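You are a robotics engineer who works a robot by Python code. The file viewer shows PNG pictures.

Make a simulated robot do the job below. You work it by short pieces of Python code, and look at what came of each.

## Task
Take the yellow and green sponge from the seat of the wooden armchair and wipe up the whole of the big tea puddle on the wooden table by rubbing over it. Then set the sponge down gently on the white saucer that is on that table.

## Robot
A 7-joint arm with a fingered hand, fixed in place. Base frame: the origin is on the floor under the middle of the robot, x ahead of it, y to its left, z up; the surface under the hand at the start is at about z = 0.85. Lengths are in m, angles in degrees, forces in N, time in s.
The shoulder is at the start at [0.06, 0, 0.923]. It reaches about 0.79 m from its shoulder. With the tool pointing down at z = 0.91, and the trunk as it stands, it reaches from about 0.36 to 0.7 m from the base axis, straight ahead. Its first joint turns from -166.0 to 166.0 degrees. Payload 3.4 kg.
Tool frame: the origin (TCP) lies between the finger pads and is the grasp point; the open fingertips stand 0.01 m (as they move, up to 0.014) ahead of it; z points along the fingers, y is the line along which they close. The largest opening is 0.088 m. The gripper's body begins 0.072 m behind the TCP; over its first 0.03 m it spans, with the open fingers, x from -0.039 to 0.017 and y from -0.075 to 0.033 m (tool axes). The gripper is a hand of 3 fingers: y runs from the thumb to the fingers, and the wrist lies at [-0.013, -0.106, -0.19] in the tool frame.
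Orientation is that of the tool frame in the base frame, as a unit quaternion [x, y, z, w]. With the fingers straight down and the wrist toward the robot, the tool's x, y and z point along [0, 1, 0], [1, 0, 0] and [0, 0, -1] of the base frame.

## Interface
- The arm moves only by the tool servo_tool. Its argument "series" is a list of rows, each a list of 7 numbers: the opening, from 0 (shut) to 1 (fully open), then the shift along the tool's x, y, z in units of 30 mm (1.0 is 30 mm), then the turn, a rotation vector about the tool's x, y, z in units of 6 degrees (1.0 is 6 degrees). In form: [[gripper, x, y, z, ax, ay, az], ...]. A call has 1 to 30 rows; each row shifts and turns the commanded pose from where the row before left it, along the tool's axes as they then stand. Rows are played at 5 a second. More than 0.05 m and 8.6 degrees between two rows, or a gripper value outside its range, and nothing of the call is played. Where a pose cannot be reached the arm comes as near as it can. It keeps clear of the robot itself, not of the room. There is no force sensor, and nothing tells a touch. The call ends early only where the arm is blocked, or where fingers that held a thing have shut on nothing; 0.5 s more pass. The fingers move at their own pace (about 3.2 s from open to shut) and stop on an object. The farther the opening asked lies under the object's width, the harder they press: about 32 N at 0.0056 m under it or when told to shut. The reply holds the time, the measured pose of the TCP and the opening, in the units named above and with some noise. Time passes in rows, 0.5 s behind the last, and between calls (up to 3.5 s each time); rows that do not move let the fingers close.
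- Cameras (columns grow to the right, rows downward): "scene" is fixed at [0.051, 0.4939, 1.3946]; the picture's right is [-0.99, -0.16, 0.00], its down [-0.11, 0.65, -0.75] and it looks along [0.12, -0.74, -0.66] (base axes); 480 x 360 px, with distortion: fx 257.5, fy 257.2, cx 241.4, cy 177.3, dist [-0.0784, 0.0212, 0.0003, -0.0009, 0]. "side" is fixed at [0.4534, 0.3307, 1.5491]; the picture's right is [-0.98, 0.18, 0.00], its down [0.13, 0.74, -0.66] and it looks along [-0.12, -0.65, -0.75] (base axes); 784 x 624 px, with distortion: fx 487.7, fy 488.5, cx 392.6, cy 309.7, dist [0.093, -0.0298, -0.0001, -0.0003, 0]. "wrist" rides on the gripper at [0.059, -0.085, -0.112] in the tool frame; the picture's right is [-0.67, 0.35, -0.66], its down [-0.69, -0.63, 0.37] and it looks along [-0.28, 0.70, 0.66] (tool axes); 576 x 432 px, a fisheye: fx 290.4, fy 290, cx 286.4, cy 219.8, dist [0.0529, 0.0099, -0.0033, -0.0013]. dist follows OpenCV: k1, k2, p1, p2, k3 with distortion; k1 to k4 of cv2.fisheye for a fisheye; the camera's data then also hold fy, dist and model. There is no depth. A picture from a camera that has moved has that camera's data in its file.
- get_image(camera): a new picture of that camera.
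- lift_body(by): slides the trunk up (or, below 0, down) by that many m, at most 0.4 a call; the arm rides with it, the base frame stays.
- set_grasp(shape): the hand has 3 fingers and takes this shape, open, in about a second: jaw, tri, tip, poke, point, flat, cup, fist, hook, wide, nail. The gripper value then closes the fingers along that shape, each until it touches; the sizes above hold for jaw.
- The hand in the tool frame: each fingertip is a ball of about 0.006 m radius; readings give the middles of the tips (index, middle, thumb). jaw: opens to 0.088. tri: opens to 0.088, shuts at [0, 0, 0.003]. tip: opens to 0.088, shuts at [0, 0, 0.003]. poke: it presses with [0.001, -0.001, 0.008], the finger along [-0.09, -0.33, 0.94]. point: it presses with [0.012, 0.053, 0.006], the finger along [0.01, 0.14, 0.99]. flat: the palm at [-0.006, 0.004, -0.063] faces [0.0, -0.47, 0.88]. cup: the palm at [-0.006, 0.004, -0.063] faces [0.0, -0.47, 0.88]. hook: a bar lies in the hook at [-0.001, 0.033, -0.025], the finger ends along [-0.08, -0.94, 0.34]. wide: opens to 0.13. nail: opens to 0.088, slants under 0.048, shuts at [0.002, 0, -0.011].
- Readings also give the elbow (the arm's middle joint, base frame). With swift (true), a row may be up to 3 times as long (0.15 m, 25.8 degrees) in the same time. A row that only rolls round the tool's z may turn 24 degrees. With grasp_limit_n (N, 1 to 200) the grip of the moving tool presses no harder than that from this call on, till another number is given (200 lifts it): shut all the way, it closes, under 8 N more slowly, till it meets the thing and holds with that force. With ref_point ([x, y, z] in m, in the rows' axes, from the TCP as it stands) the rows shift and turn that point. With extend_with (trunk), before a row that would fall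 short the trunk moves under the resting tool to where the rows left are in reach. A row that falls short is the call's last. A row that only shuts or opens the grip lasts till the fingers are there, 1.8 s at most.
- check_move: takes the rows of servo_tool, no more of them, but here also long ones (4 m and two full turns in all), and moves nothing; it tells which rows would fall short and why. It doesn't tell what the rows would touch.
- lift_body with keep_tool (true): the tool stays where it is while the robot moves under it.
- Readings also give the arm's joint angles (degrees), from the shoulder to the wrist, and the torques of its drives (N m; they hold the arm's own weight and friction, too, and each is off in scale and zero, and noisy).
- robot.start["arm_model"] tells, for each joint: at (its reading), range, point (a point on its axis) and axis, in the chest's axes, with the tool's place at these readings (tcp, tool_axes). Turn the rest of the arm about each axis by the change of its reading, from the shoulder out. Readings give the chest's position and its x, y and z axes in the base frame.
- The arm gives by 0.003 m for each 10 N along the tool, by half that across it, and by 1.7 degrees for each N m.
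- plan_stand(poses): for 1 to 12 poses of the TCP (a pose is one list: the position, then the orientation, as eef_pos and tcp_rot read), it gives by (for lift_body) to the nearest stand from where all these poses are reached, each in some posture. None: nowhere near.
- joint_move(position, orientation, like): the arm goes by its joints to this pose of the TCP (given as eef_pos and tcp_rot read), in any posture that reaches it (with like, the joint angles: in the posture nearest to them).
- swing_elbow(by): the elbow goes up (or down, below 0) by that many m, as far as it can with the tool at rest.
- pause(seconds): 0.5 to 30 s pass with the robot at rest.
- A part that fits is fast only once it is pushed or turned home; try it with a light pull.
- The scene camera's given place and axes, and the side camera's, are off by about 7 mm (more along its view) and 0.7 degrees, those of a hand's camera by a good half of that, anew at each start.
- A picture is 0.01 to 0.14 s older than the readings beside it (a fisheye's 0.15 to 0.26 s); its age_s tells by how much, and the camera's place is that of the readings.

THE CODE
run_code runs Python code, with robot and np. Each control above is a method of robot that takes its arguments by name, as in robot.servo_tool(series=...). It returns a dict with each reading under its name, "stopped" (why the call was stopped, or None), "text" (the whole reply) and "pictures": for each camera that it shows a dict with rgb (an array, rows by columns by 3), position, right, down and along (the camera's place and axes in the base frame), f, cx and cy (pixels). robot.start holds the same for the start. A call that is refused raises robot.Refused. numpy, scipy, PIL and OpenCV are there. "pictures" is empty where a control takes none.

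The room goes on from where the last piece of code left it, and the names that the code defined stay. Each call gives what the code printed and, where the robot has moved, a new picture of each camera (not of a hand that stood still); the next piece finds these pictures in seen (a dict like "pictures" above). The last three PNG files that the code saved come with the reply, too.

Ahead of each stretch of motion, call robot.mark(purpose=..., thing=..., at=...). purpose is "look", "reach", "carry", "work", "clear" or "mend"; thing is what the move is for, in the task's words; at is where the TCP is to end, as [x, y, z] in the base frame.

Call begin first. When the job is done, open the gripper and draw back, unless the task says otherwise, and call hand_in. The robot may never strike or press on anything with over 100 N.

Request:
begin()

```text
The code runs in /workdir/runs/start0.
time_s: 0.0
eef_pos: [0.2094, -0.3305, 1.0707]
tcp_rot: [0.707, 0.708, 0.0, 0.0]
width: 0.0875
shape: jaw
fingertips: [[0.0051, 0.0493, 0.0018], [-0.0093, 0.0503, 0.0032], [0.0001, -0.0499, 0.0013]]
joint angles: [73.6, 2.2, -9.4, 79.5, 37.1, 92.5, -79.4]
joint torques: [0.24, -5.8, -0.22, -4.4, 0.42, -0.08, 0.04]
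elbow: [0.0693, -0.0402, 1.1823]
trunk travel left (down, up): [-0.396, 0.194]
chest position: [-0.0015, -0.0005, 0.9226]
chest axes: [[1.0, 0.0002, 0.0008], [-0.0002, 1.0, 0.0], [-0.0008, 0.0, 1.0]]
at 0 s; pictures: scene, wrist, side
```

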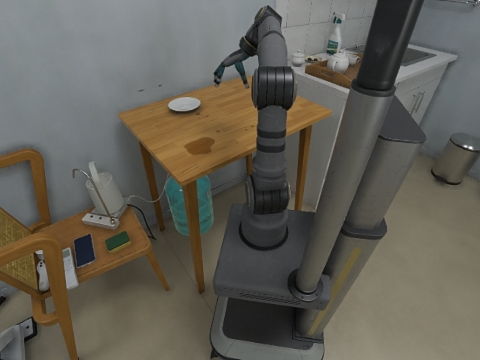

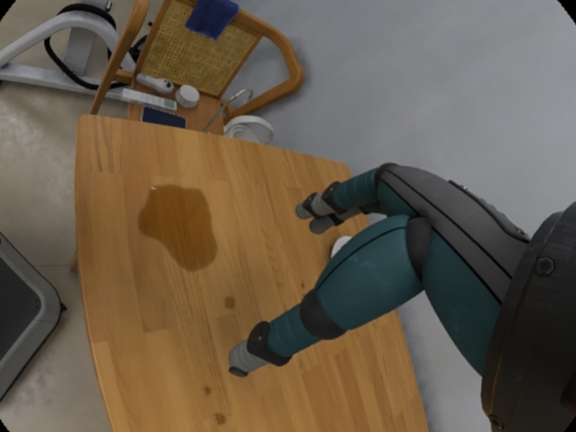

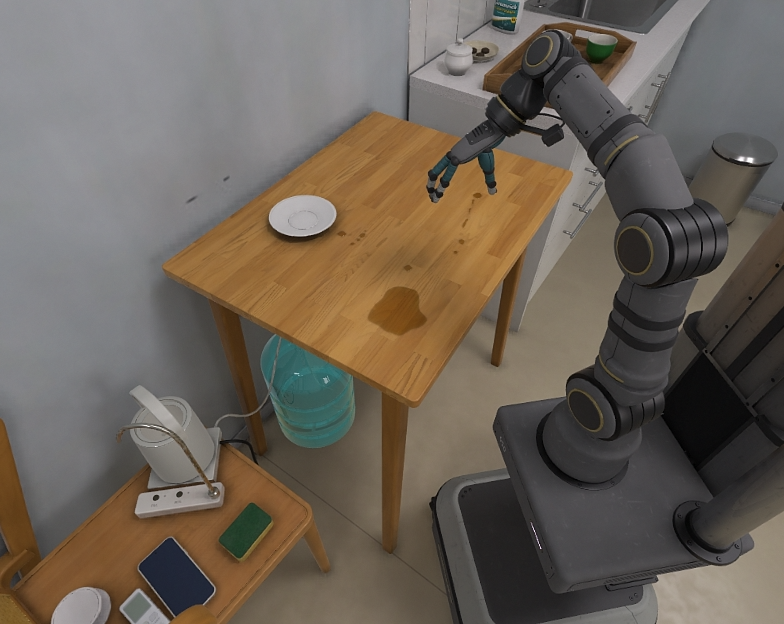

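```python
import cv2, json
from PIL import Image
print(robot.start.keys())
print(robot.start['text'])
print(robot.start['arm_model'])
P=robot.start['pictures']
for k,v in P.items():
    print(k,{a:b for a,b in v.items() if a!='rgb'})
def crop(p,x0,y0,x1,y1,s,name):
    im=p['rgb'] if isinstance(p,dict) else p
    c=cv2.resize(im[y0:y1,x0:x1],None,fx=s,fy=s,interpolation=cv2.INTER_CUBIC)
    Image.fromarray(c).save(name)
crop(P['side'],0,364,392,624,3,'a.png')
crop(P['scene'],0,130,230,360,4,'b.png')
crop(P['side'],150,100,590,420,3,'c.png')
```

```text
dict_keys(['stopped', 'text', 'time_s', 'eef_pos', 'tcp_rot', 'width', 'shape', 'fingertips', 'joint angles', 'joint torques', 'elbow', 'trunk travel left (down, up)', 'chest position', 'chest axes', 'pictures', 'arm_model'])
time_s: 0.0
eef_pos: [0.2094, -0.3305, 1.0707]
tcp_rot: [0.707, 0.708, 0.0, 0.0]
width: 0.0875
shape: jaw
fingertips: [[0.0051, 0.0493, 0.0018], [-0.0093, 0.0503, 0.0032], [0.0001, -0.0499, 0.0013]]
joint angles: [73.6, 2.2, -9.4, 79.5, 37.1, 92.5, -79.4]
joint torques: [0.24, -5.8, -0.22, -4.4, 0.42, -0.08, 0.04]
elbow: [0.0693, -0.0402, 1.1823]
trunk travel left (down, up): [-0.396, 0.194]
chest position: [-0.0015, -0.0005, 0.9226]
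chest axes: [[1.0, 0.0002, 0.0008], [-0.0002, 1.0, 0.0], [-0.0008, 0.0, 1.0]]
{'at': [73.65, 2.18, -9.36, 79.48, 37.07, 92.48, -79.37], 'range': [[-164.0, 164.0], [-84.0, 118.0], [-147.0, 147.0], [2.0, 147.0], [-164.0, 164.0], [-115.0, 115.0], [-172.0, 172.0]], 'point': [[0.0606, 0.0, -0.1532], [0.0608, 0.0, 0.0003], [0.0616, -0.0029, 0.0784], [0.0679, -0.0435, 0.2592], [0.0796, -0.1361, 0.3075], [0.1053, -0.3435, 0.3383], [0.1474, -0.3435, 0.2823]], 'axis': [[-0.0008, 0.0, -1.0], [0.9595, 0.2815, -0.0008], [0.0115, -0.0365, 0.9993], [0.9925, 0.1218, -0.007], [0.1215, -0.9819, 0.1454], [0.7854, 0.1847, 0.5908], [0.6012, 0.0002, -0.7991]], 'slides': [False, False, False, False, False, False, False], 'tcp': [0.211, -0.3308, 0.1484], 'tool_axes': [[-0.0003, 1.0, 0.0], [1.0, 0.0003, -0.0008], [-0.0008, 0.0, -1.0]]}
scene {'position': array([0.051 , 0.4939, 1.3946]), 'right': array([-0.9863, -0.1649,  0.    ]), 'down': array([-0.1086,  0.6493, -0.7527]), 'along': array([ 0.1241, -0.7424, -0.6583]), 'f': 257.5, 'cx': 241.4, 'cy': 177.3, 'fy': 257.2, 'dist': array([-0.0784,  0.0212,  0.0003, -0.0009,  0.    ]), 'model': 'radial', 'age_s': 0.047}
wrist {'position': array([ 0.1243, -0.2715,  1.1826]), 'right': array([ 0.3487, -0.6685,  0.6569]), 'down': array([-0.6282, -0.6868, -0.3655]), 'along': array([ 0.6955, -0.2852, -0.6595]), 'f': 290.4, 'cx': 286.4, 'cy': 219.8, 'fy': 290.0, 'dist': array([ 0.0529,  0.0099, -0.0033, -0.0013]), 'model': 'fisheye', 'age_s': 0.204}
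side {'position': array([0.4534, 0.3307, 1.5491]), 'right': array([-0.9838,  0.1793,  0.    ]), 'down': array([ 0.1343,  0.7369, -0.6625]), 'along': array([-0.1188, -0.6518, -0.749 ]), 'f': 487.7, 'cx': 392.6, 'cy': 309.7, 'fy': 488.5, 'dist': array([ 0.093 , -0.0298, -0.0001, -0.0003,  0.    ]), 'model': 'radial', 'age_s': 0.039}
at 0 s; pictures: a.png, b.png, c.png
```

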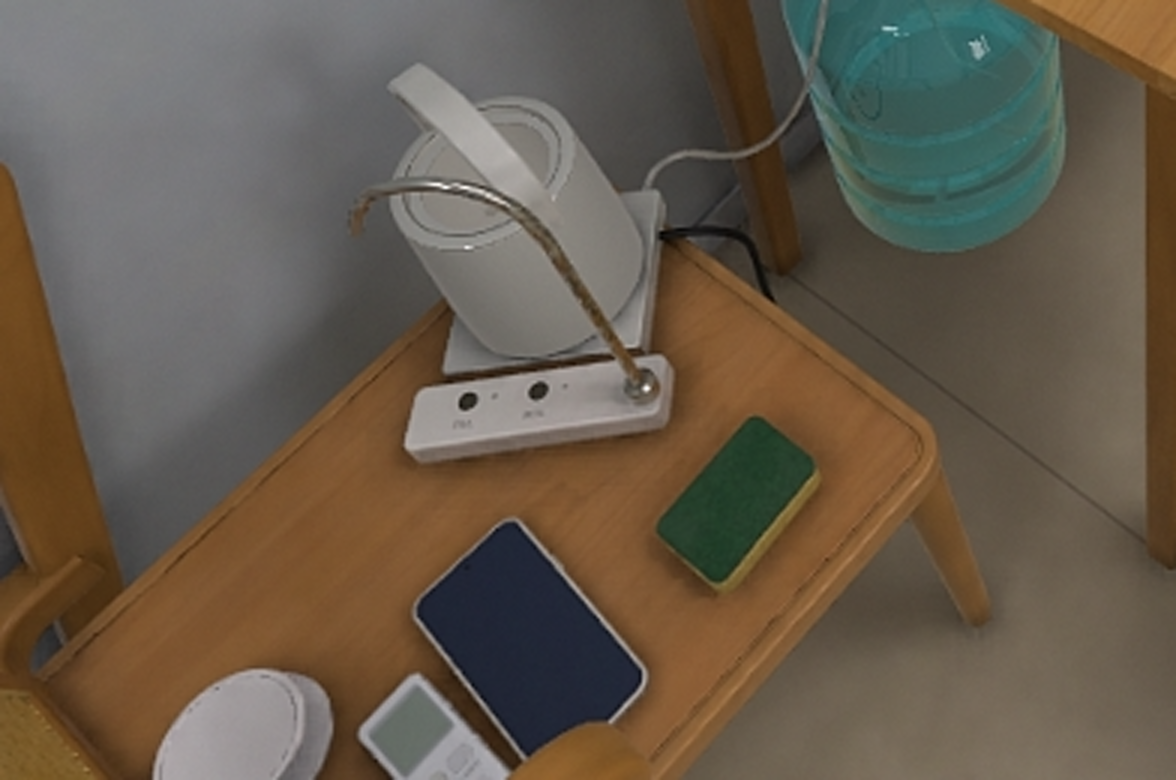

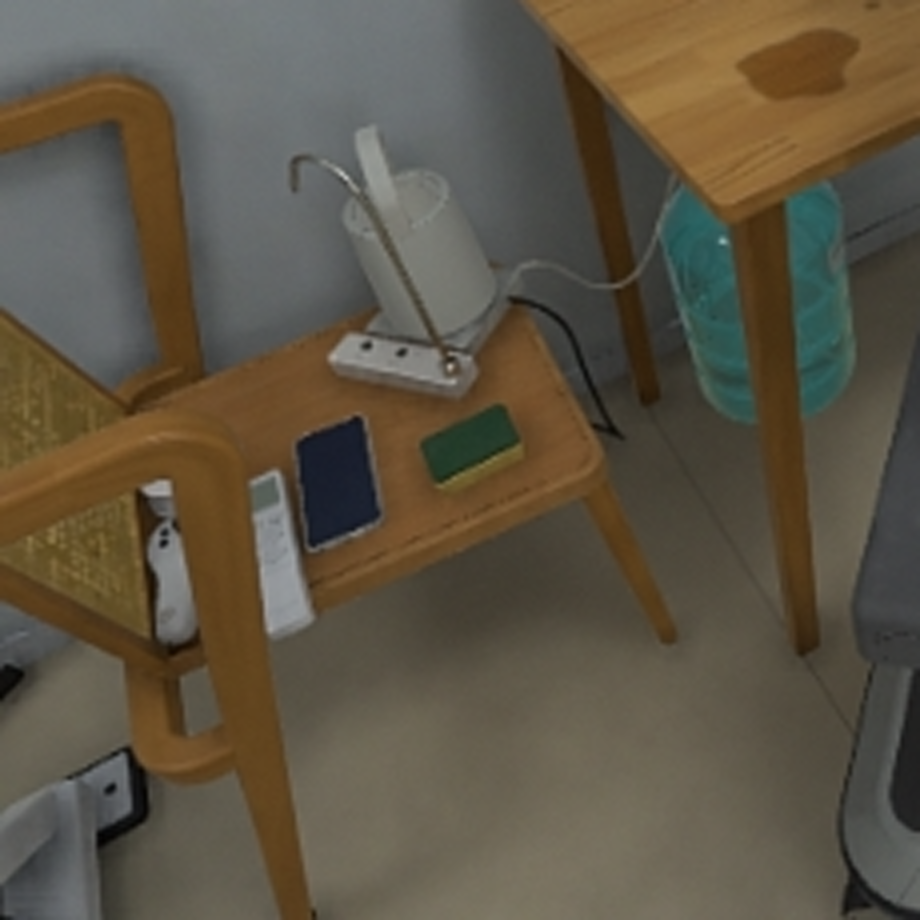

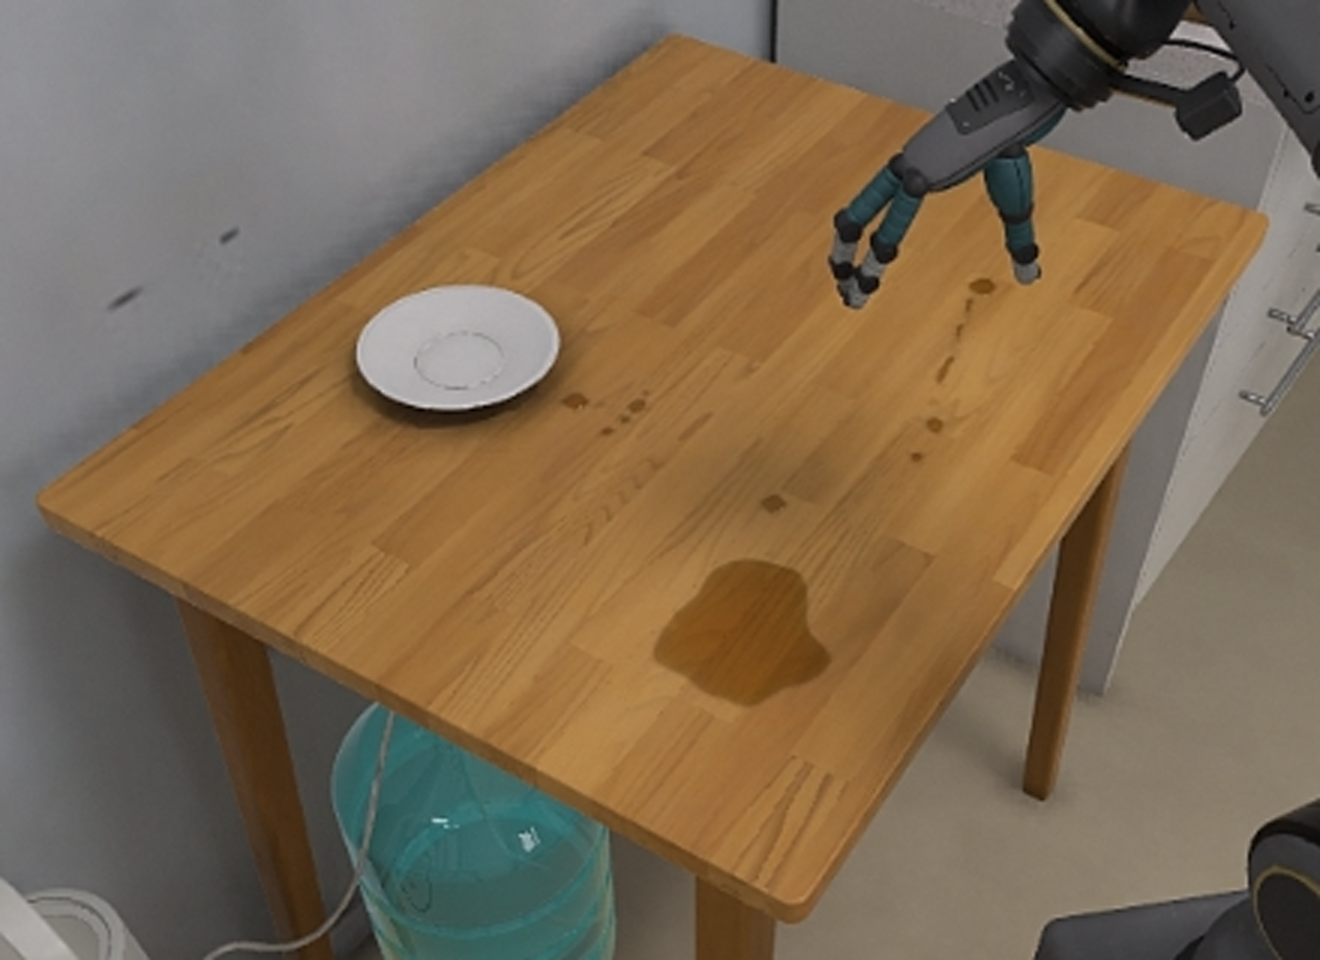

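```python
from scipy.spatial.transform import Rotation as Rot
from scipy.optimize import least_squares
def Kmat(p): return np.array([[p['f'],0,p['cx']],[0,p['fy'],p['cy']],[0,0,1.]])
def Rcam(p):
    M=np.array([p['right'],p['down'],p['along']],float)
    u,s,vt=np.linalg.svd(M); return u@vt
def ray(p,uv):
    pt=np.array(uv,float).reshape(1,1,2)
    if p['model']=='fisheye': n=cv2.fisheye.undistortPoints(pt,Kmat(p),np.array(p['dist'],float))
    else: n=cv2.undistortPointsIter(pt,Kmat(p),np.array(p['dist'],float),None,None,(3,100,1e-10))
    d=Rcam(p).T@np.array([n[0,0,0],n[0,0,1],1.]); return np.array(p['position'],float),d/np.linalg.norm(d)
def proj(p,X):
    X=np.atleast_2d(np.array(X,float)); Xc=(X-p['position'])@Rcam(p).T
    if p['model']=='fisheye':
        r=np.hypot(Xc[:,0],Xc[:,1]); th=np.arctan2(r,Xc[:,2]); k=p['dist']
        td=th*(1+k[0]*th**2+k[1]*th**4+k[2]*th**6+k[3]*th**8)
        return np.c_[p['f']*td*Xc[:,0]/r+p['cx'],p['fy']*td*Xc[:,1]/r+p['cy']]
    return cv2.projectPoints(Xc,np.zeros(3),np.zeros(3),Kmat(p),np.array(p['dist'],float))[0].reshape(-1,2)
def onz(p,uv,z):
    o,d=ray(p,uv); return o+d*(z-o[2])/d[2]
def tri(obs):
    A=np.zeros((3,3));b=np.zeros(3);rs=[ray(p,uv) for p,uv in obs]
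    for o,d in rs:
        M=np.eye(3)-np.outer(d,d);A+=M;b+=M@o
    X=np.linalg.solve(A,b)
    return X,[float(np.linalg.norm(np.cross(X-o,d))) for o,d in rs]
def gcrop(p,x0,y0,x1,y1,s,name,step=10,pts=None,gain=1.0):
    im=p['rgb'] if isinstance(p,dict) else p
    c=cv2.resize(im[y0:y1,x0:x1],None,fx=s,fy=s,interpolation=cv2.INTER_CUBIC)
    c=np.clip(c.astype(float)*gain,0,255).astype(np.uint8).copy()
    for x in range((x0//step+1)*step,x1,step):
        X=int((x-x0+.5)*s); cv2.line(c,(X,0),(X,8),(255,255,0),1); cv2.putText(c,str(x),(X-12,20),0,.4,(255,255,0),1)
        for y in range((y0//step+1)*step,y1,step):
            cv2.circle(c,(X,int((y-y0+.5)*s)),1,(0,255,255),-1)
    for y in range((y0//step+1)*step,y1,step):
        Y=int((y-y0+.5)*s); cv2.line(c,(0,Y),(8,Y),(255,255,0),1); cv2.putText(c,str(y),(10,Y+4),0,.4,(255,255,0),1)
    if pts is not None:
        for u,v in pts: cv2.drawMarker(c,(int((u-x0+.5)*s),int((v-y0+.5)*s)),(255,0,0),cv2.MARKER_CROSS,10,1)
    Image.fromarray(c).save(name)
np.set_printoptions(precision=4,suppress=True)
def avg(cam,n=6):
    ps=[robot.get_image(camera=cam)['pictures'][cam] for _ in range(n)]
    p=dict(ps[-1]); p['rgb']=np.mean([q['rgb'] for q in ps],0).round().astype(np.uint8); return p
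S0=avg('side');C0=avg('scene');W0=avg('wrist')
gcrop(S0,205,490,295,575,11,'a.png',gain=1.5)
gcrop(C0,95,220,145,265,20,'b.png',5,gain=1.5)
gcrop(W0,60,0,360,300,3.5,'c.png',20,gain=1.3)
```

```text
at 0 s; pictures: a.png, b.png, c.png
```

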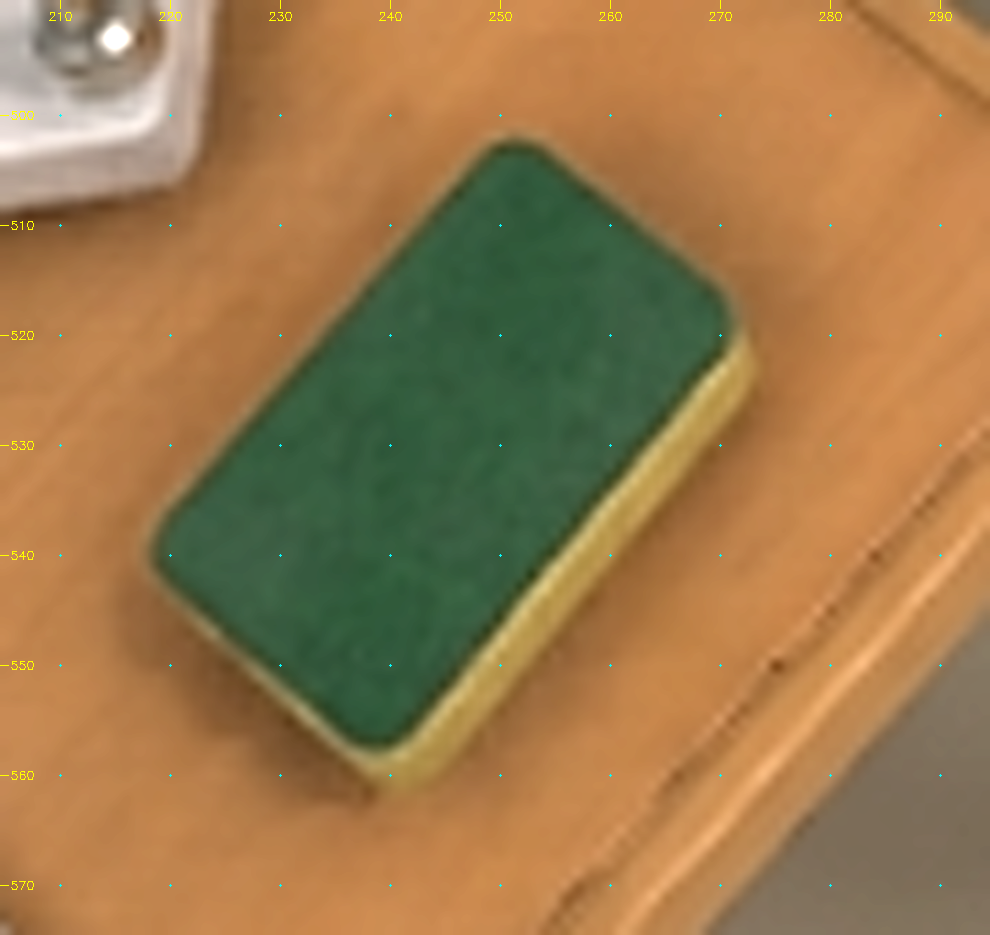

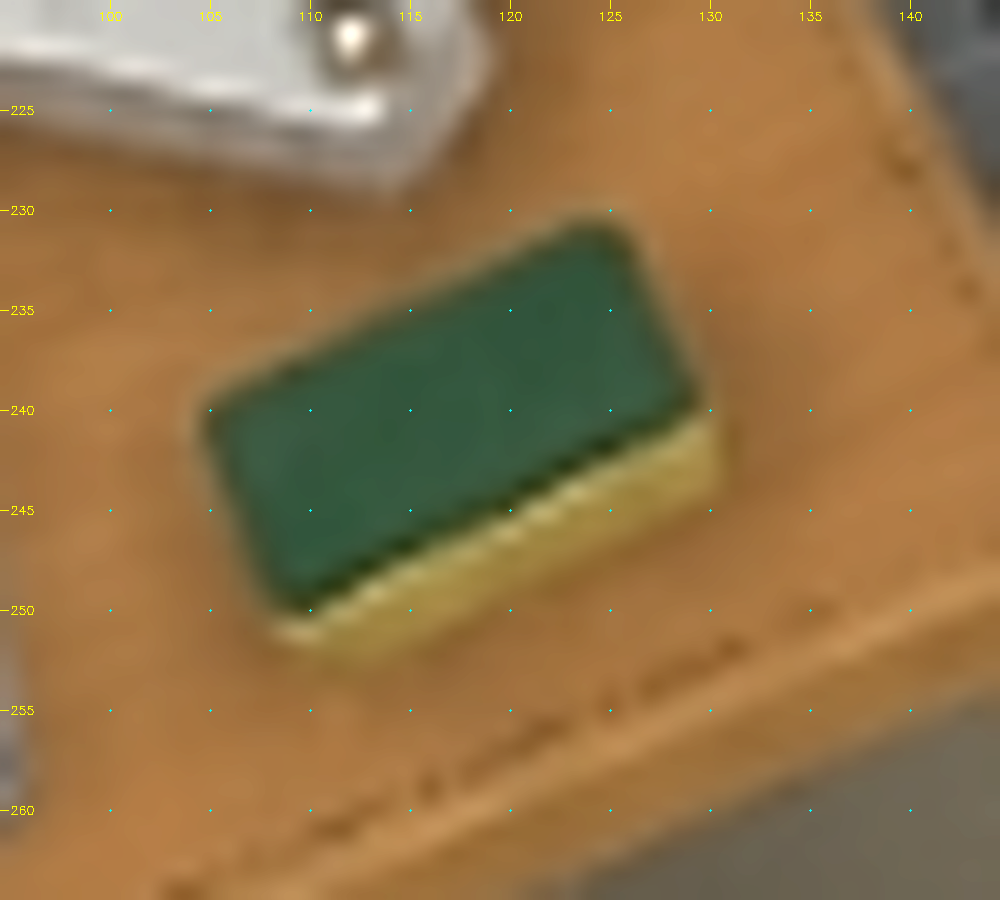

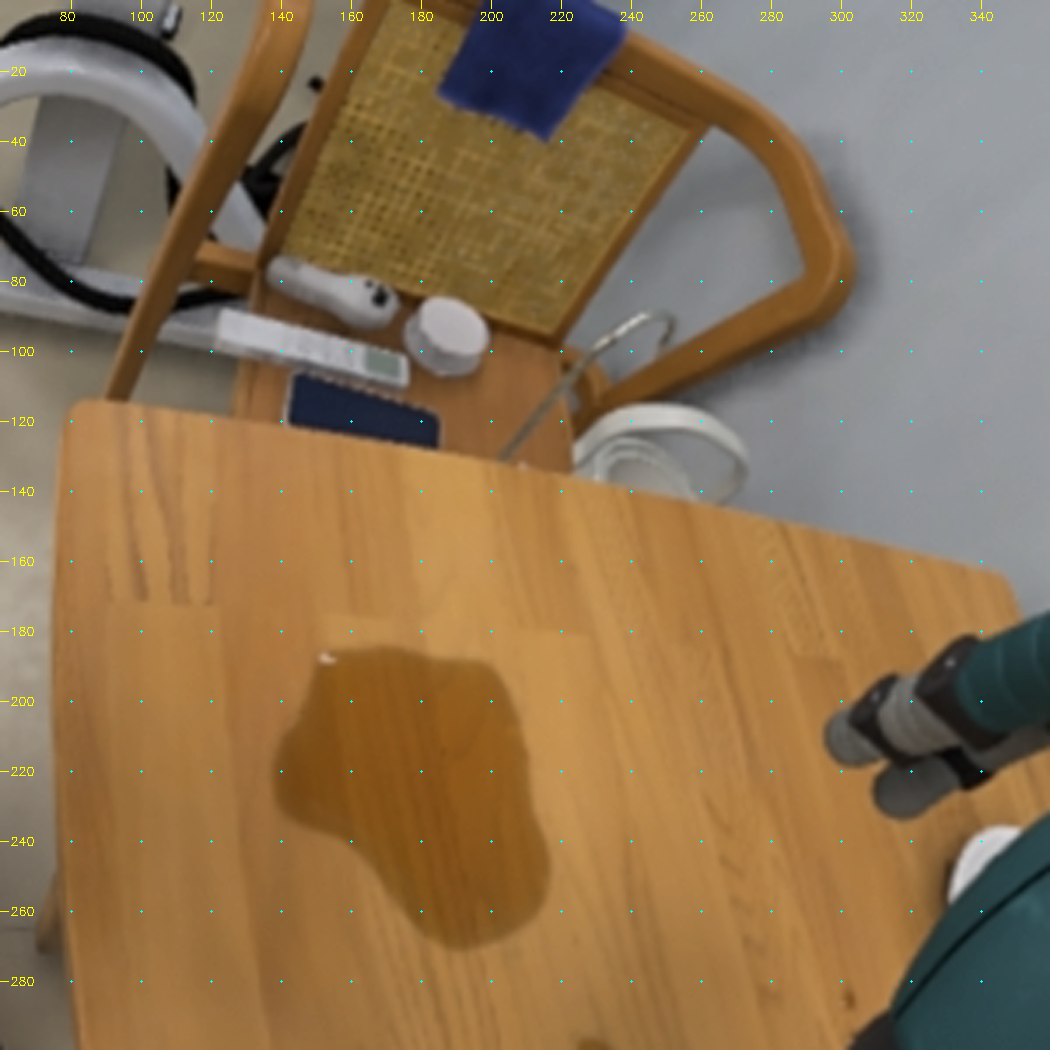

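```python
sp_s=[(251,500.5),(273,517.5),(239,560),(216.5,540)]
sp_c=[(125,229.3),(130,240),(108.7,251),(104,240)]
for a,b in zip(sp_s,sp_c): print('sponge',tri([(S0,a),(C0,b)]))
f={'tblcorner near':[(S0,(415,403.5)),(C0,(183,182.5)),(W0,(79,114))],
'tblcorner far':[(S0,(161,266)),(C0,(118.5,114)),(W0,(347,163))],
'tblcorner right':[(S0,(574,171.5)),(C0,(332,111))],
'drop':[(S0,(407.5,267.5)),(C0,(218,131)),(W0,(229.5,302.5))],
'drop2':[(S0,(461,241.5)),(W0,(220,419))],
'drop3':[(S0,(455.3,252)),(W0,(207.5,390))],
'saucer':[(S0,(302.5,215.5)),(C0,(184.5,104))],
'tapbase':[(S0,(213.5,492.5)),(C0,(112.3,221.5))],
'taptip':[(S0,(118.5,441.5)),(C0,(73.3,177.3)),(W0,(249,100))],
'phone1':[(S0,(170,535.5)),(C0,(90.5,233.5))],
'phone2':[(S0,(136.5,567)),(C0,(73,239.5)),(W0,(186,117))],
'phone3':[(S0,(217,590)),(C0,(95.5,261))],
'leg foot':[(S0,(390,551)),(C0,(201.5,292.5))],
'chair foot':[(S0,(326,571)),(C0,(167,290))],
'thumb':[(S0,(492.5,191)),(C0,(247,86))],
}
for k,v in f.items(): print(k,tri(v))
r=robot.start;R0=Rot.from_quat(r['tcp_rot']).as_matrix()
tips=np.array(r['eef_pos'])+np.array(r['fingertips'])@R0.T
print(tips)
gcrop(S0,410,140,520,215,9,'a.png',pts=proj(S0,tips),gain=1.5)
gcrop(C0,200,50,260,100,16,'b.png',5,pts=proj(C0,tips),gain=1.5)
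gcrop(W0,180,160,400,400,4,'c.png',20,pts=proj(W0,tips),gain=1.3)
```

```text
sponge (array([ 0.685 , -0.1199,  0.4648]), [0.004229817932341871, 0.004229817932341977])
sponge (array([ 0.641, -0.078,  0.454]), [0.00546562106828914, 0.005465621068289216])
sponge (array([ 0.7096, -0.0111,  0.4479]), [0.004860871485626585, 0.004860871485626594])
sponge (array([ 0.7545, -0.0548,  0.4567]), [0.005562029480780347, 0.005562029480780407])
tblcorner near (array([ 0.3396, -0.0777,  0.8378]), [0.001549356455068635, 0.002243649596231652, 0.0010816064640161137])
tblcorner far (array([ 0.7925, -0.4845,  0.8449]), [0.005088050354075439, 0.007218660316049051, 0.00604019283464764])
tblcorner right (array([-0.1834, -0.646 ,  0.8525]), [0.0009018925505144208, 0.0009018925505144569])
drop (array([ 0.2927, -0.4017,  0.84  ]), [0.005375345242676819, 0.00592373716336687, 0.00398535284285098])
drop2 (array([ 0.1521, -0.4769,  0.8252]), [0.00358420931141942, 0.0035842093114193648])
drop3 (array([ 0.176 , -0.4395,  0.8305]), [0.003568930959363924, 0.003568930959363991])
saucer (array([ 0.4934, -0.5619,  0.8743]), [0.00221723183307785, 0.002217231833077664])
tapbase (array([ 0.7648, -0.1508,  0.4673]), [0.005749838314641608, 0.005749838314641626])
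taptip (array([ 0.8792, -0.1814,  0.6975]), [0.007609600479851354, 0.008566749813959452, 0.00442455703619173])
phone1 (array([ 0.8581, -0.0922,  0.4302]), [0.006412289149877274, 0.006412289149877344])
phone2 (array([ 0.92  , -0.0475,  0.4265]), [0.006337566085128515, 0.007274531160374818, 0.0021000998115047217])
phone3 (array([0.7565, 0.0297, 0.4232]), [0.007366940013725544, 0.007366940013725518])
leg foot (array([ 0.3809, -0.1095, -0.0415]), [0.00032063930900687174, 0.00032063930900692563])
chair foot (array([ 0.5731, -0.0854, -0.0267]), [0.002740136319876448, 0.0027401363198764615])
thumb (array([ 0.1683, -0.3123,  1.073 ]), [0.0018068431380129223, 0.0018068431380128588])
[[ 0.2587 -0.3253  1.0689]
 [ 0.2597 -0.3397  1.0675]
 [ 0.1595 -0.3305  1.0694]]
at 0 s; pictures: a.png, b.png, c.png
```

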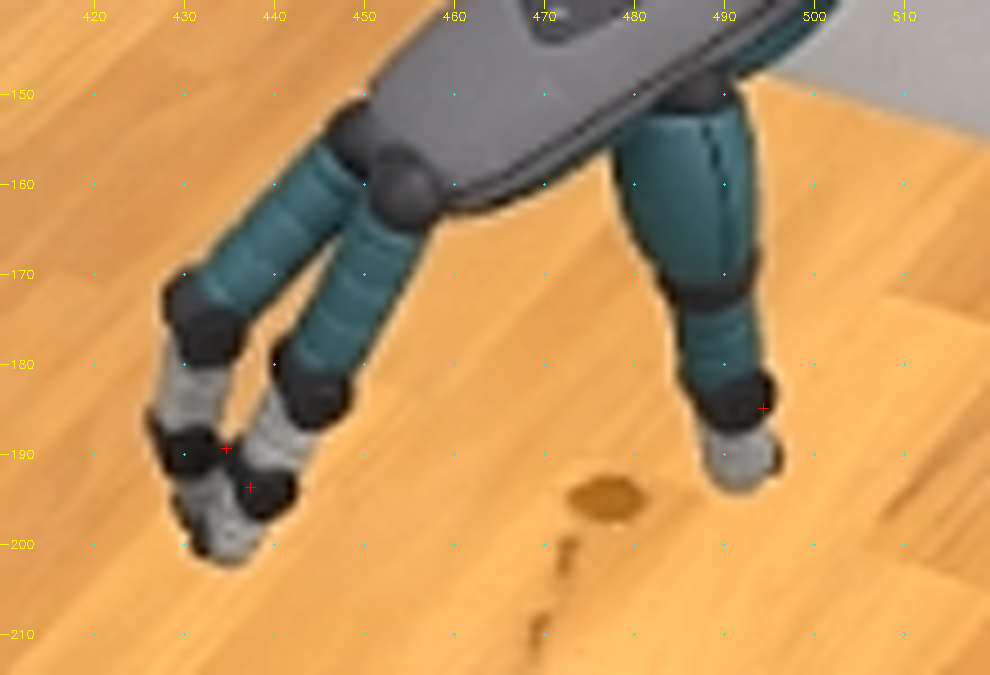

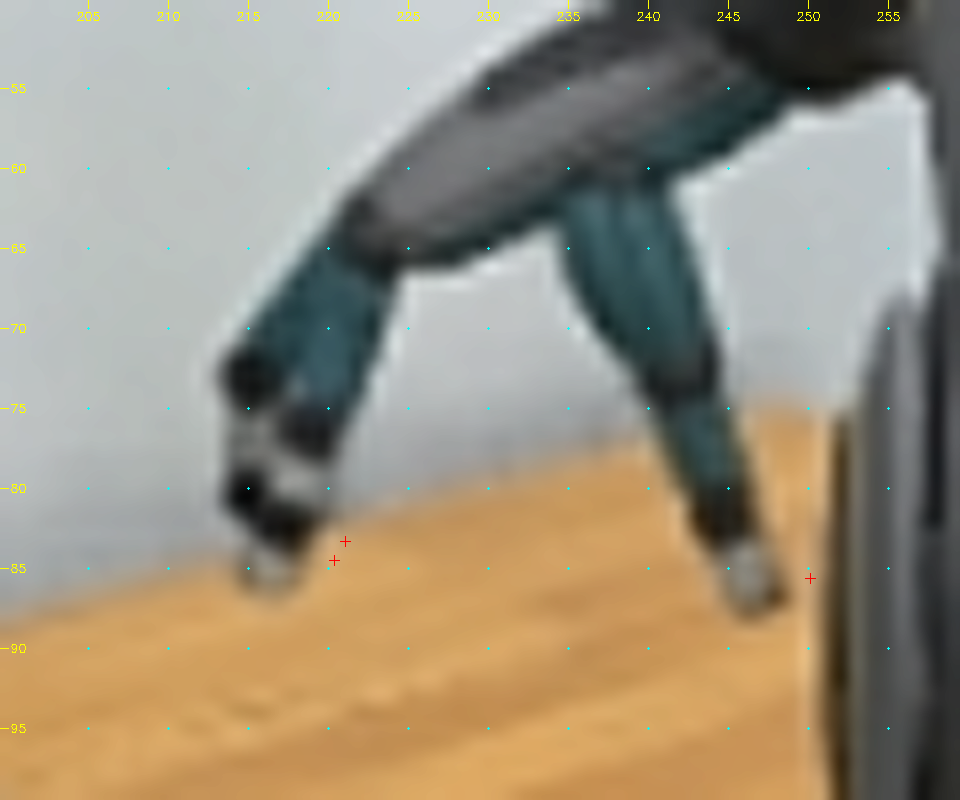

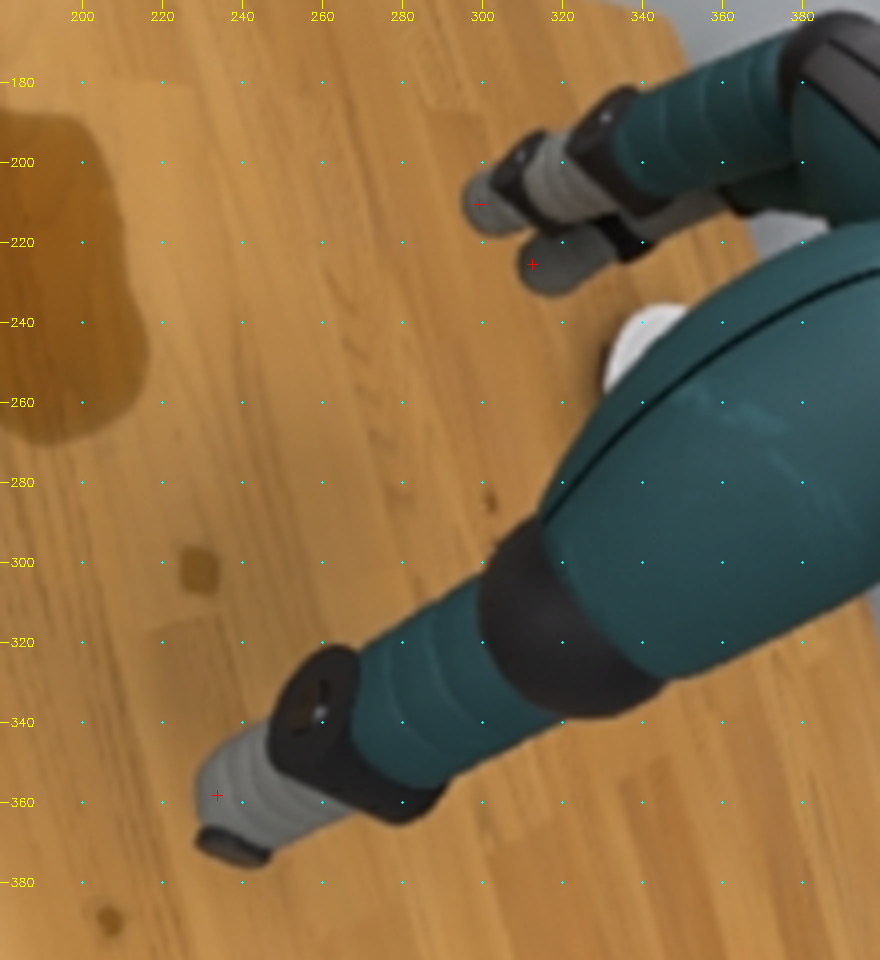

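```python
gcrop(C0,110,70,260,200,8,'a.png',10,gain=1.3)
gcrop(S0,255,180,505,350,5.5,'b.png',10,gain=1.3)
gcrop(C0,20,150,215,305,7,'c.png',10,gain=1.6)
```

```text
at 0 s; pictures: a.png, b.png, c.png
```

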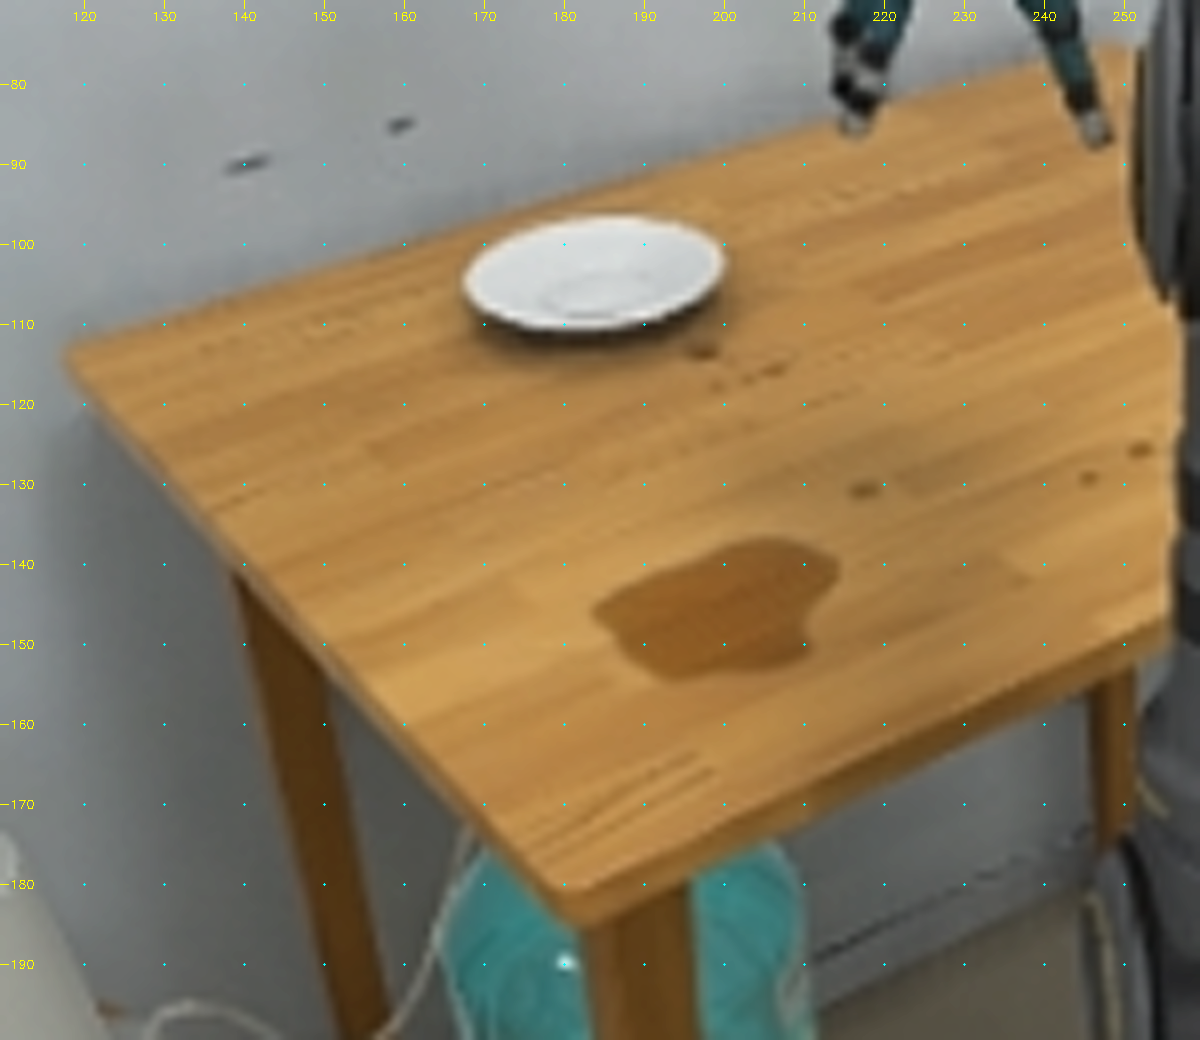

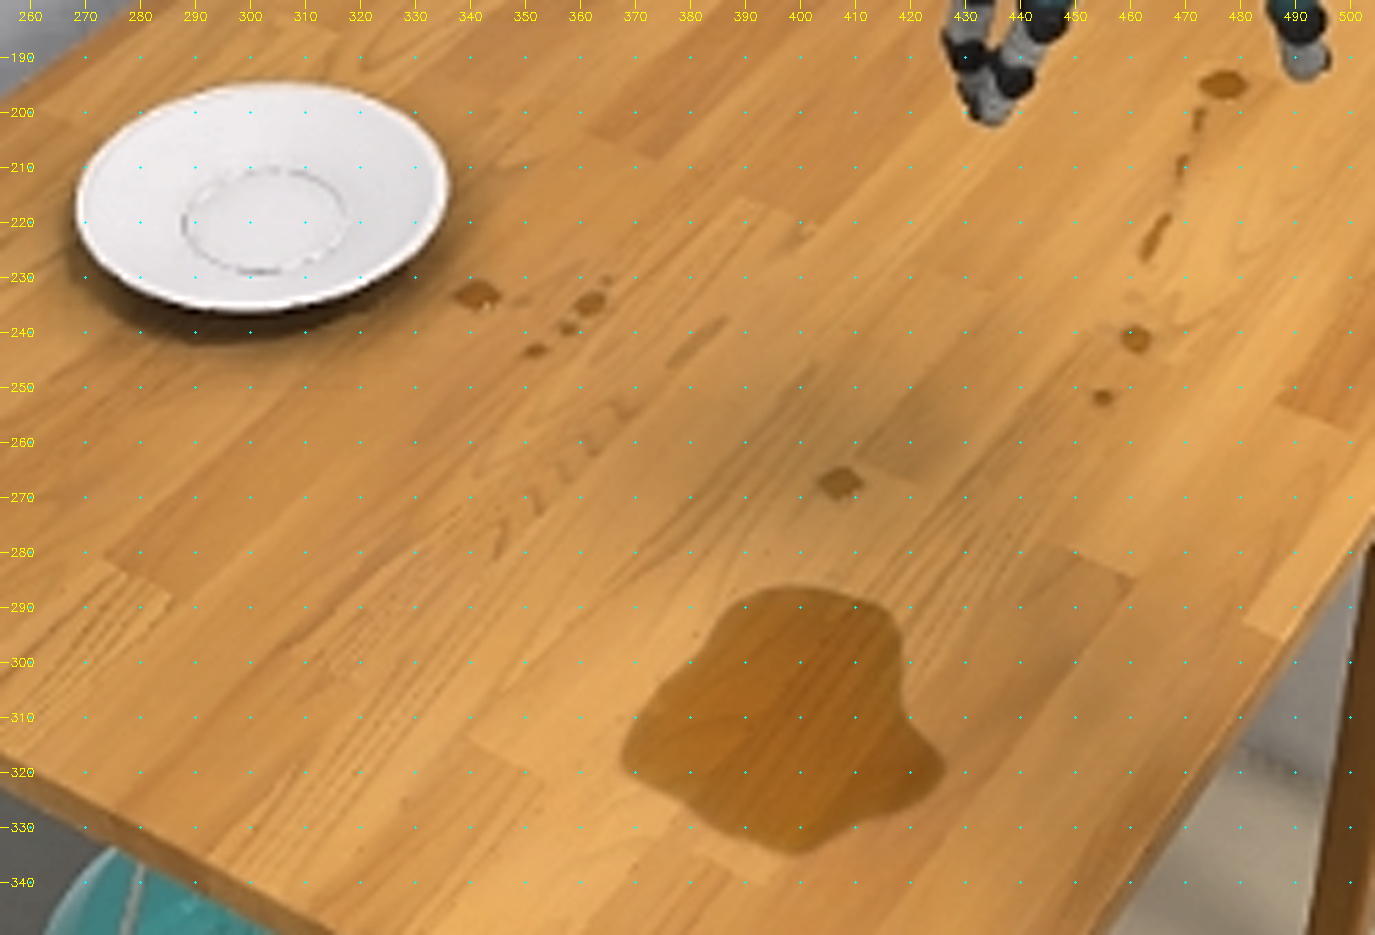

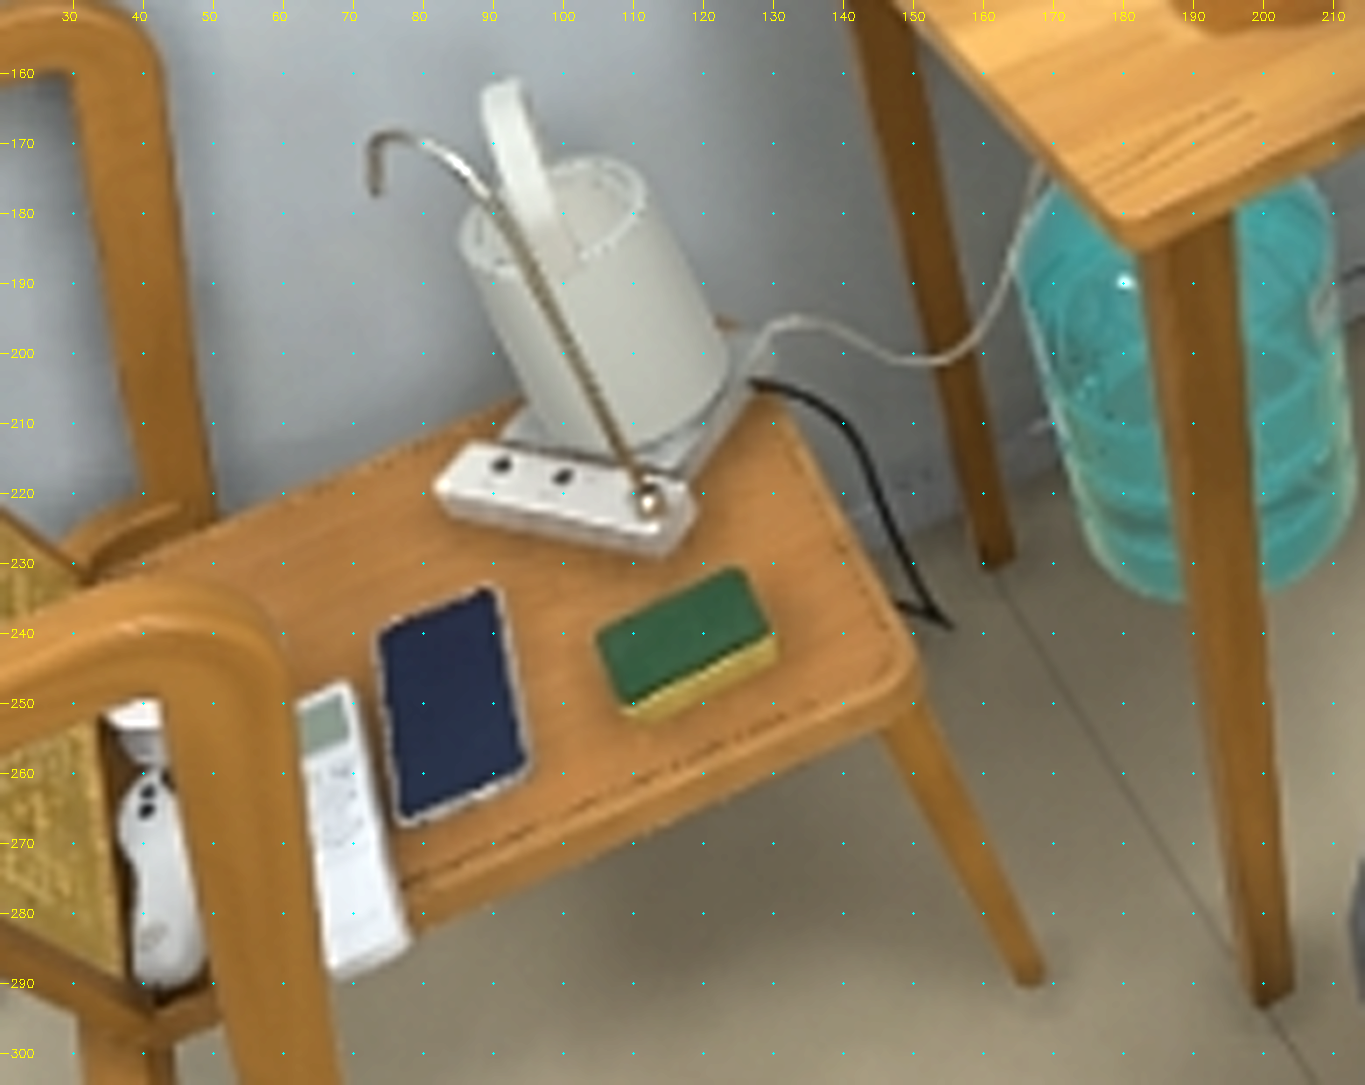

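```python
gcrop(S0,100,380,340,624,5,'a.png',10,gain=1.5)
gcrop(S0,300,360,450,590,5,'b.png',10,gain=1.5)
gcrop(W0,110,70,290,150,8,'c.png',10,gain=1.6)
```

```text
at 0 s; pictures: a.png, b.png, c.png
```

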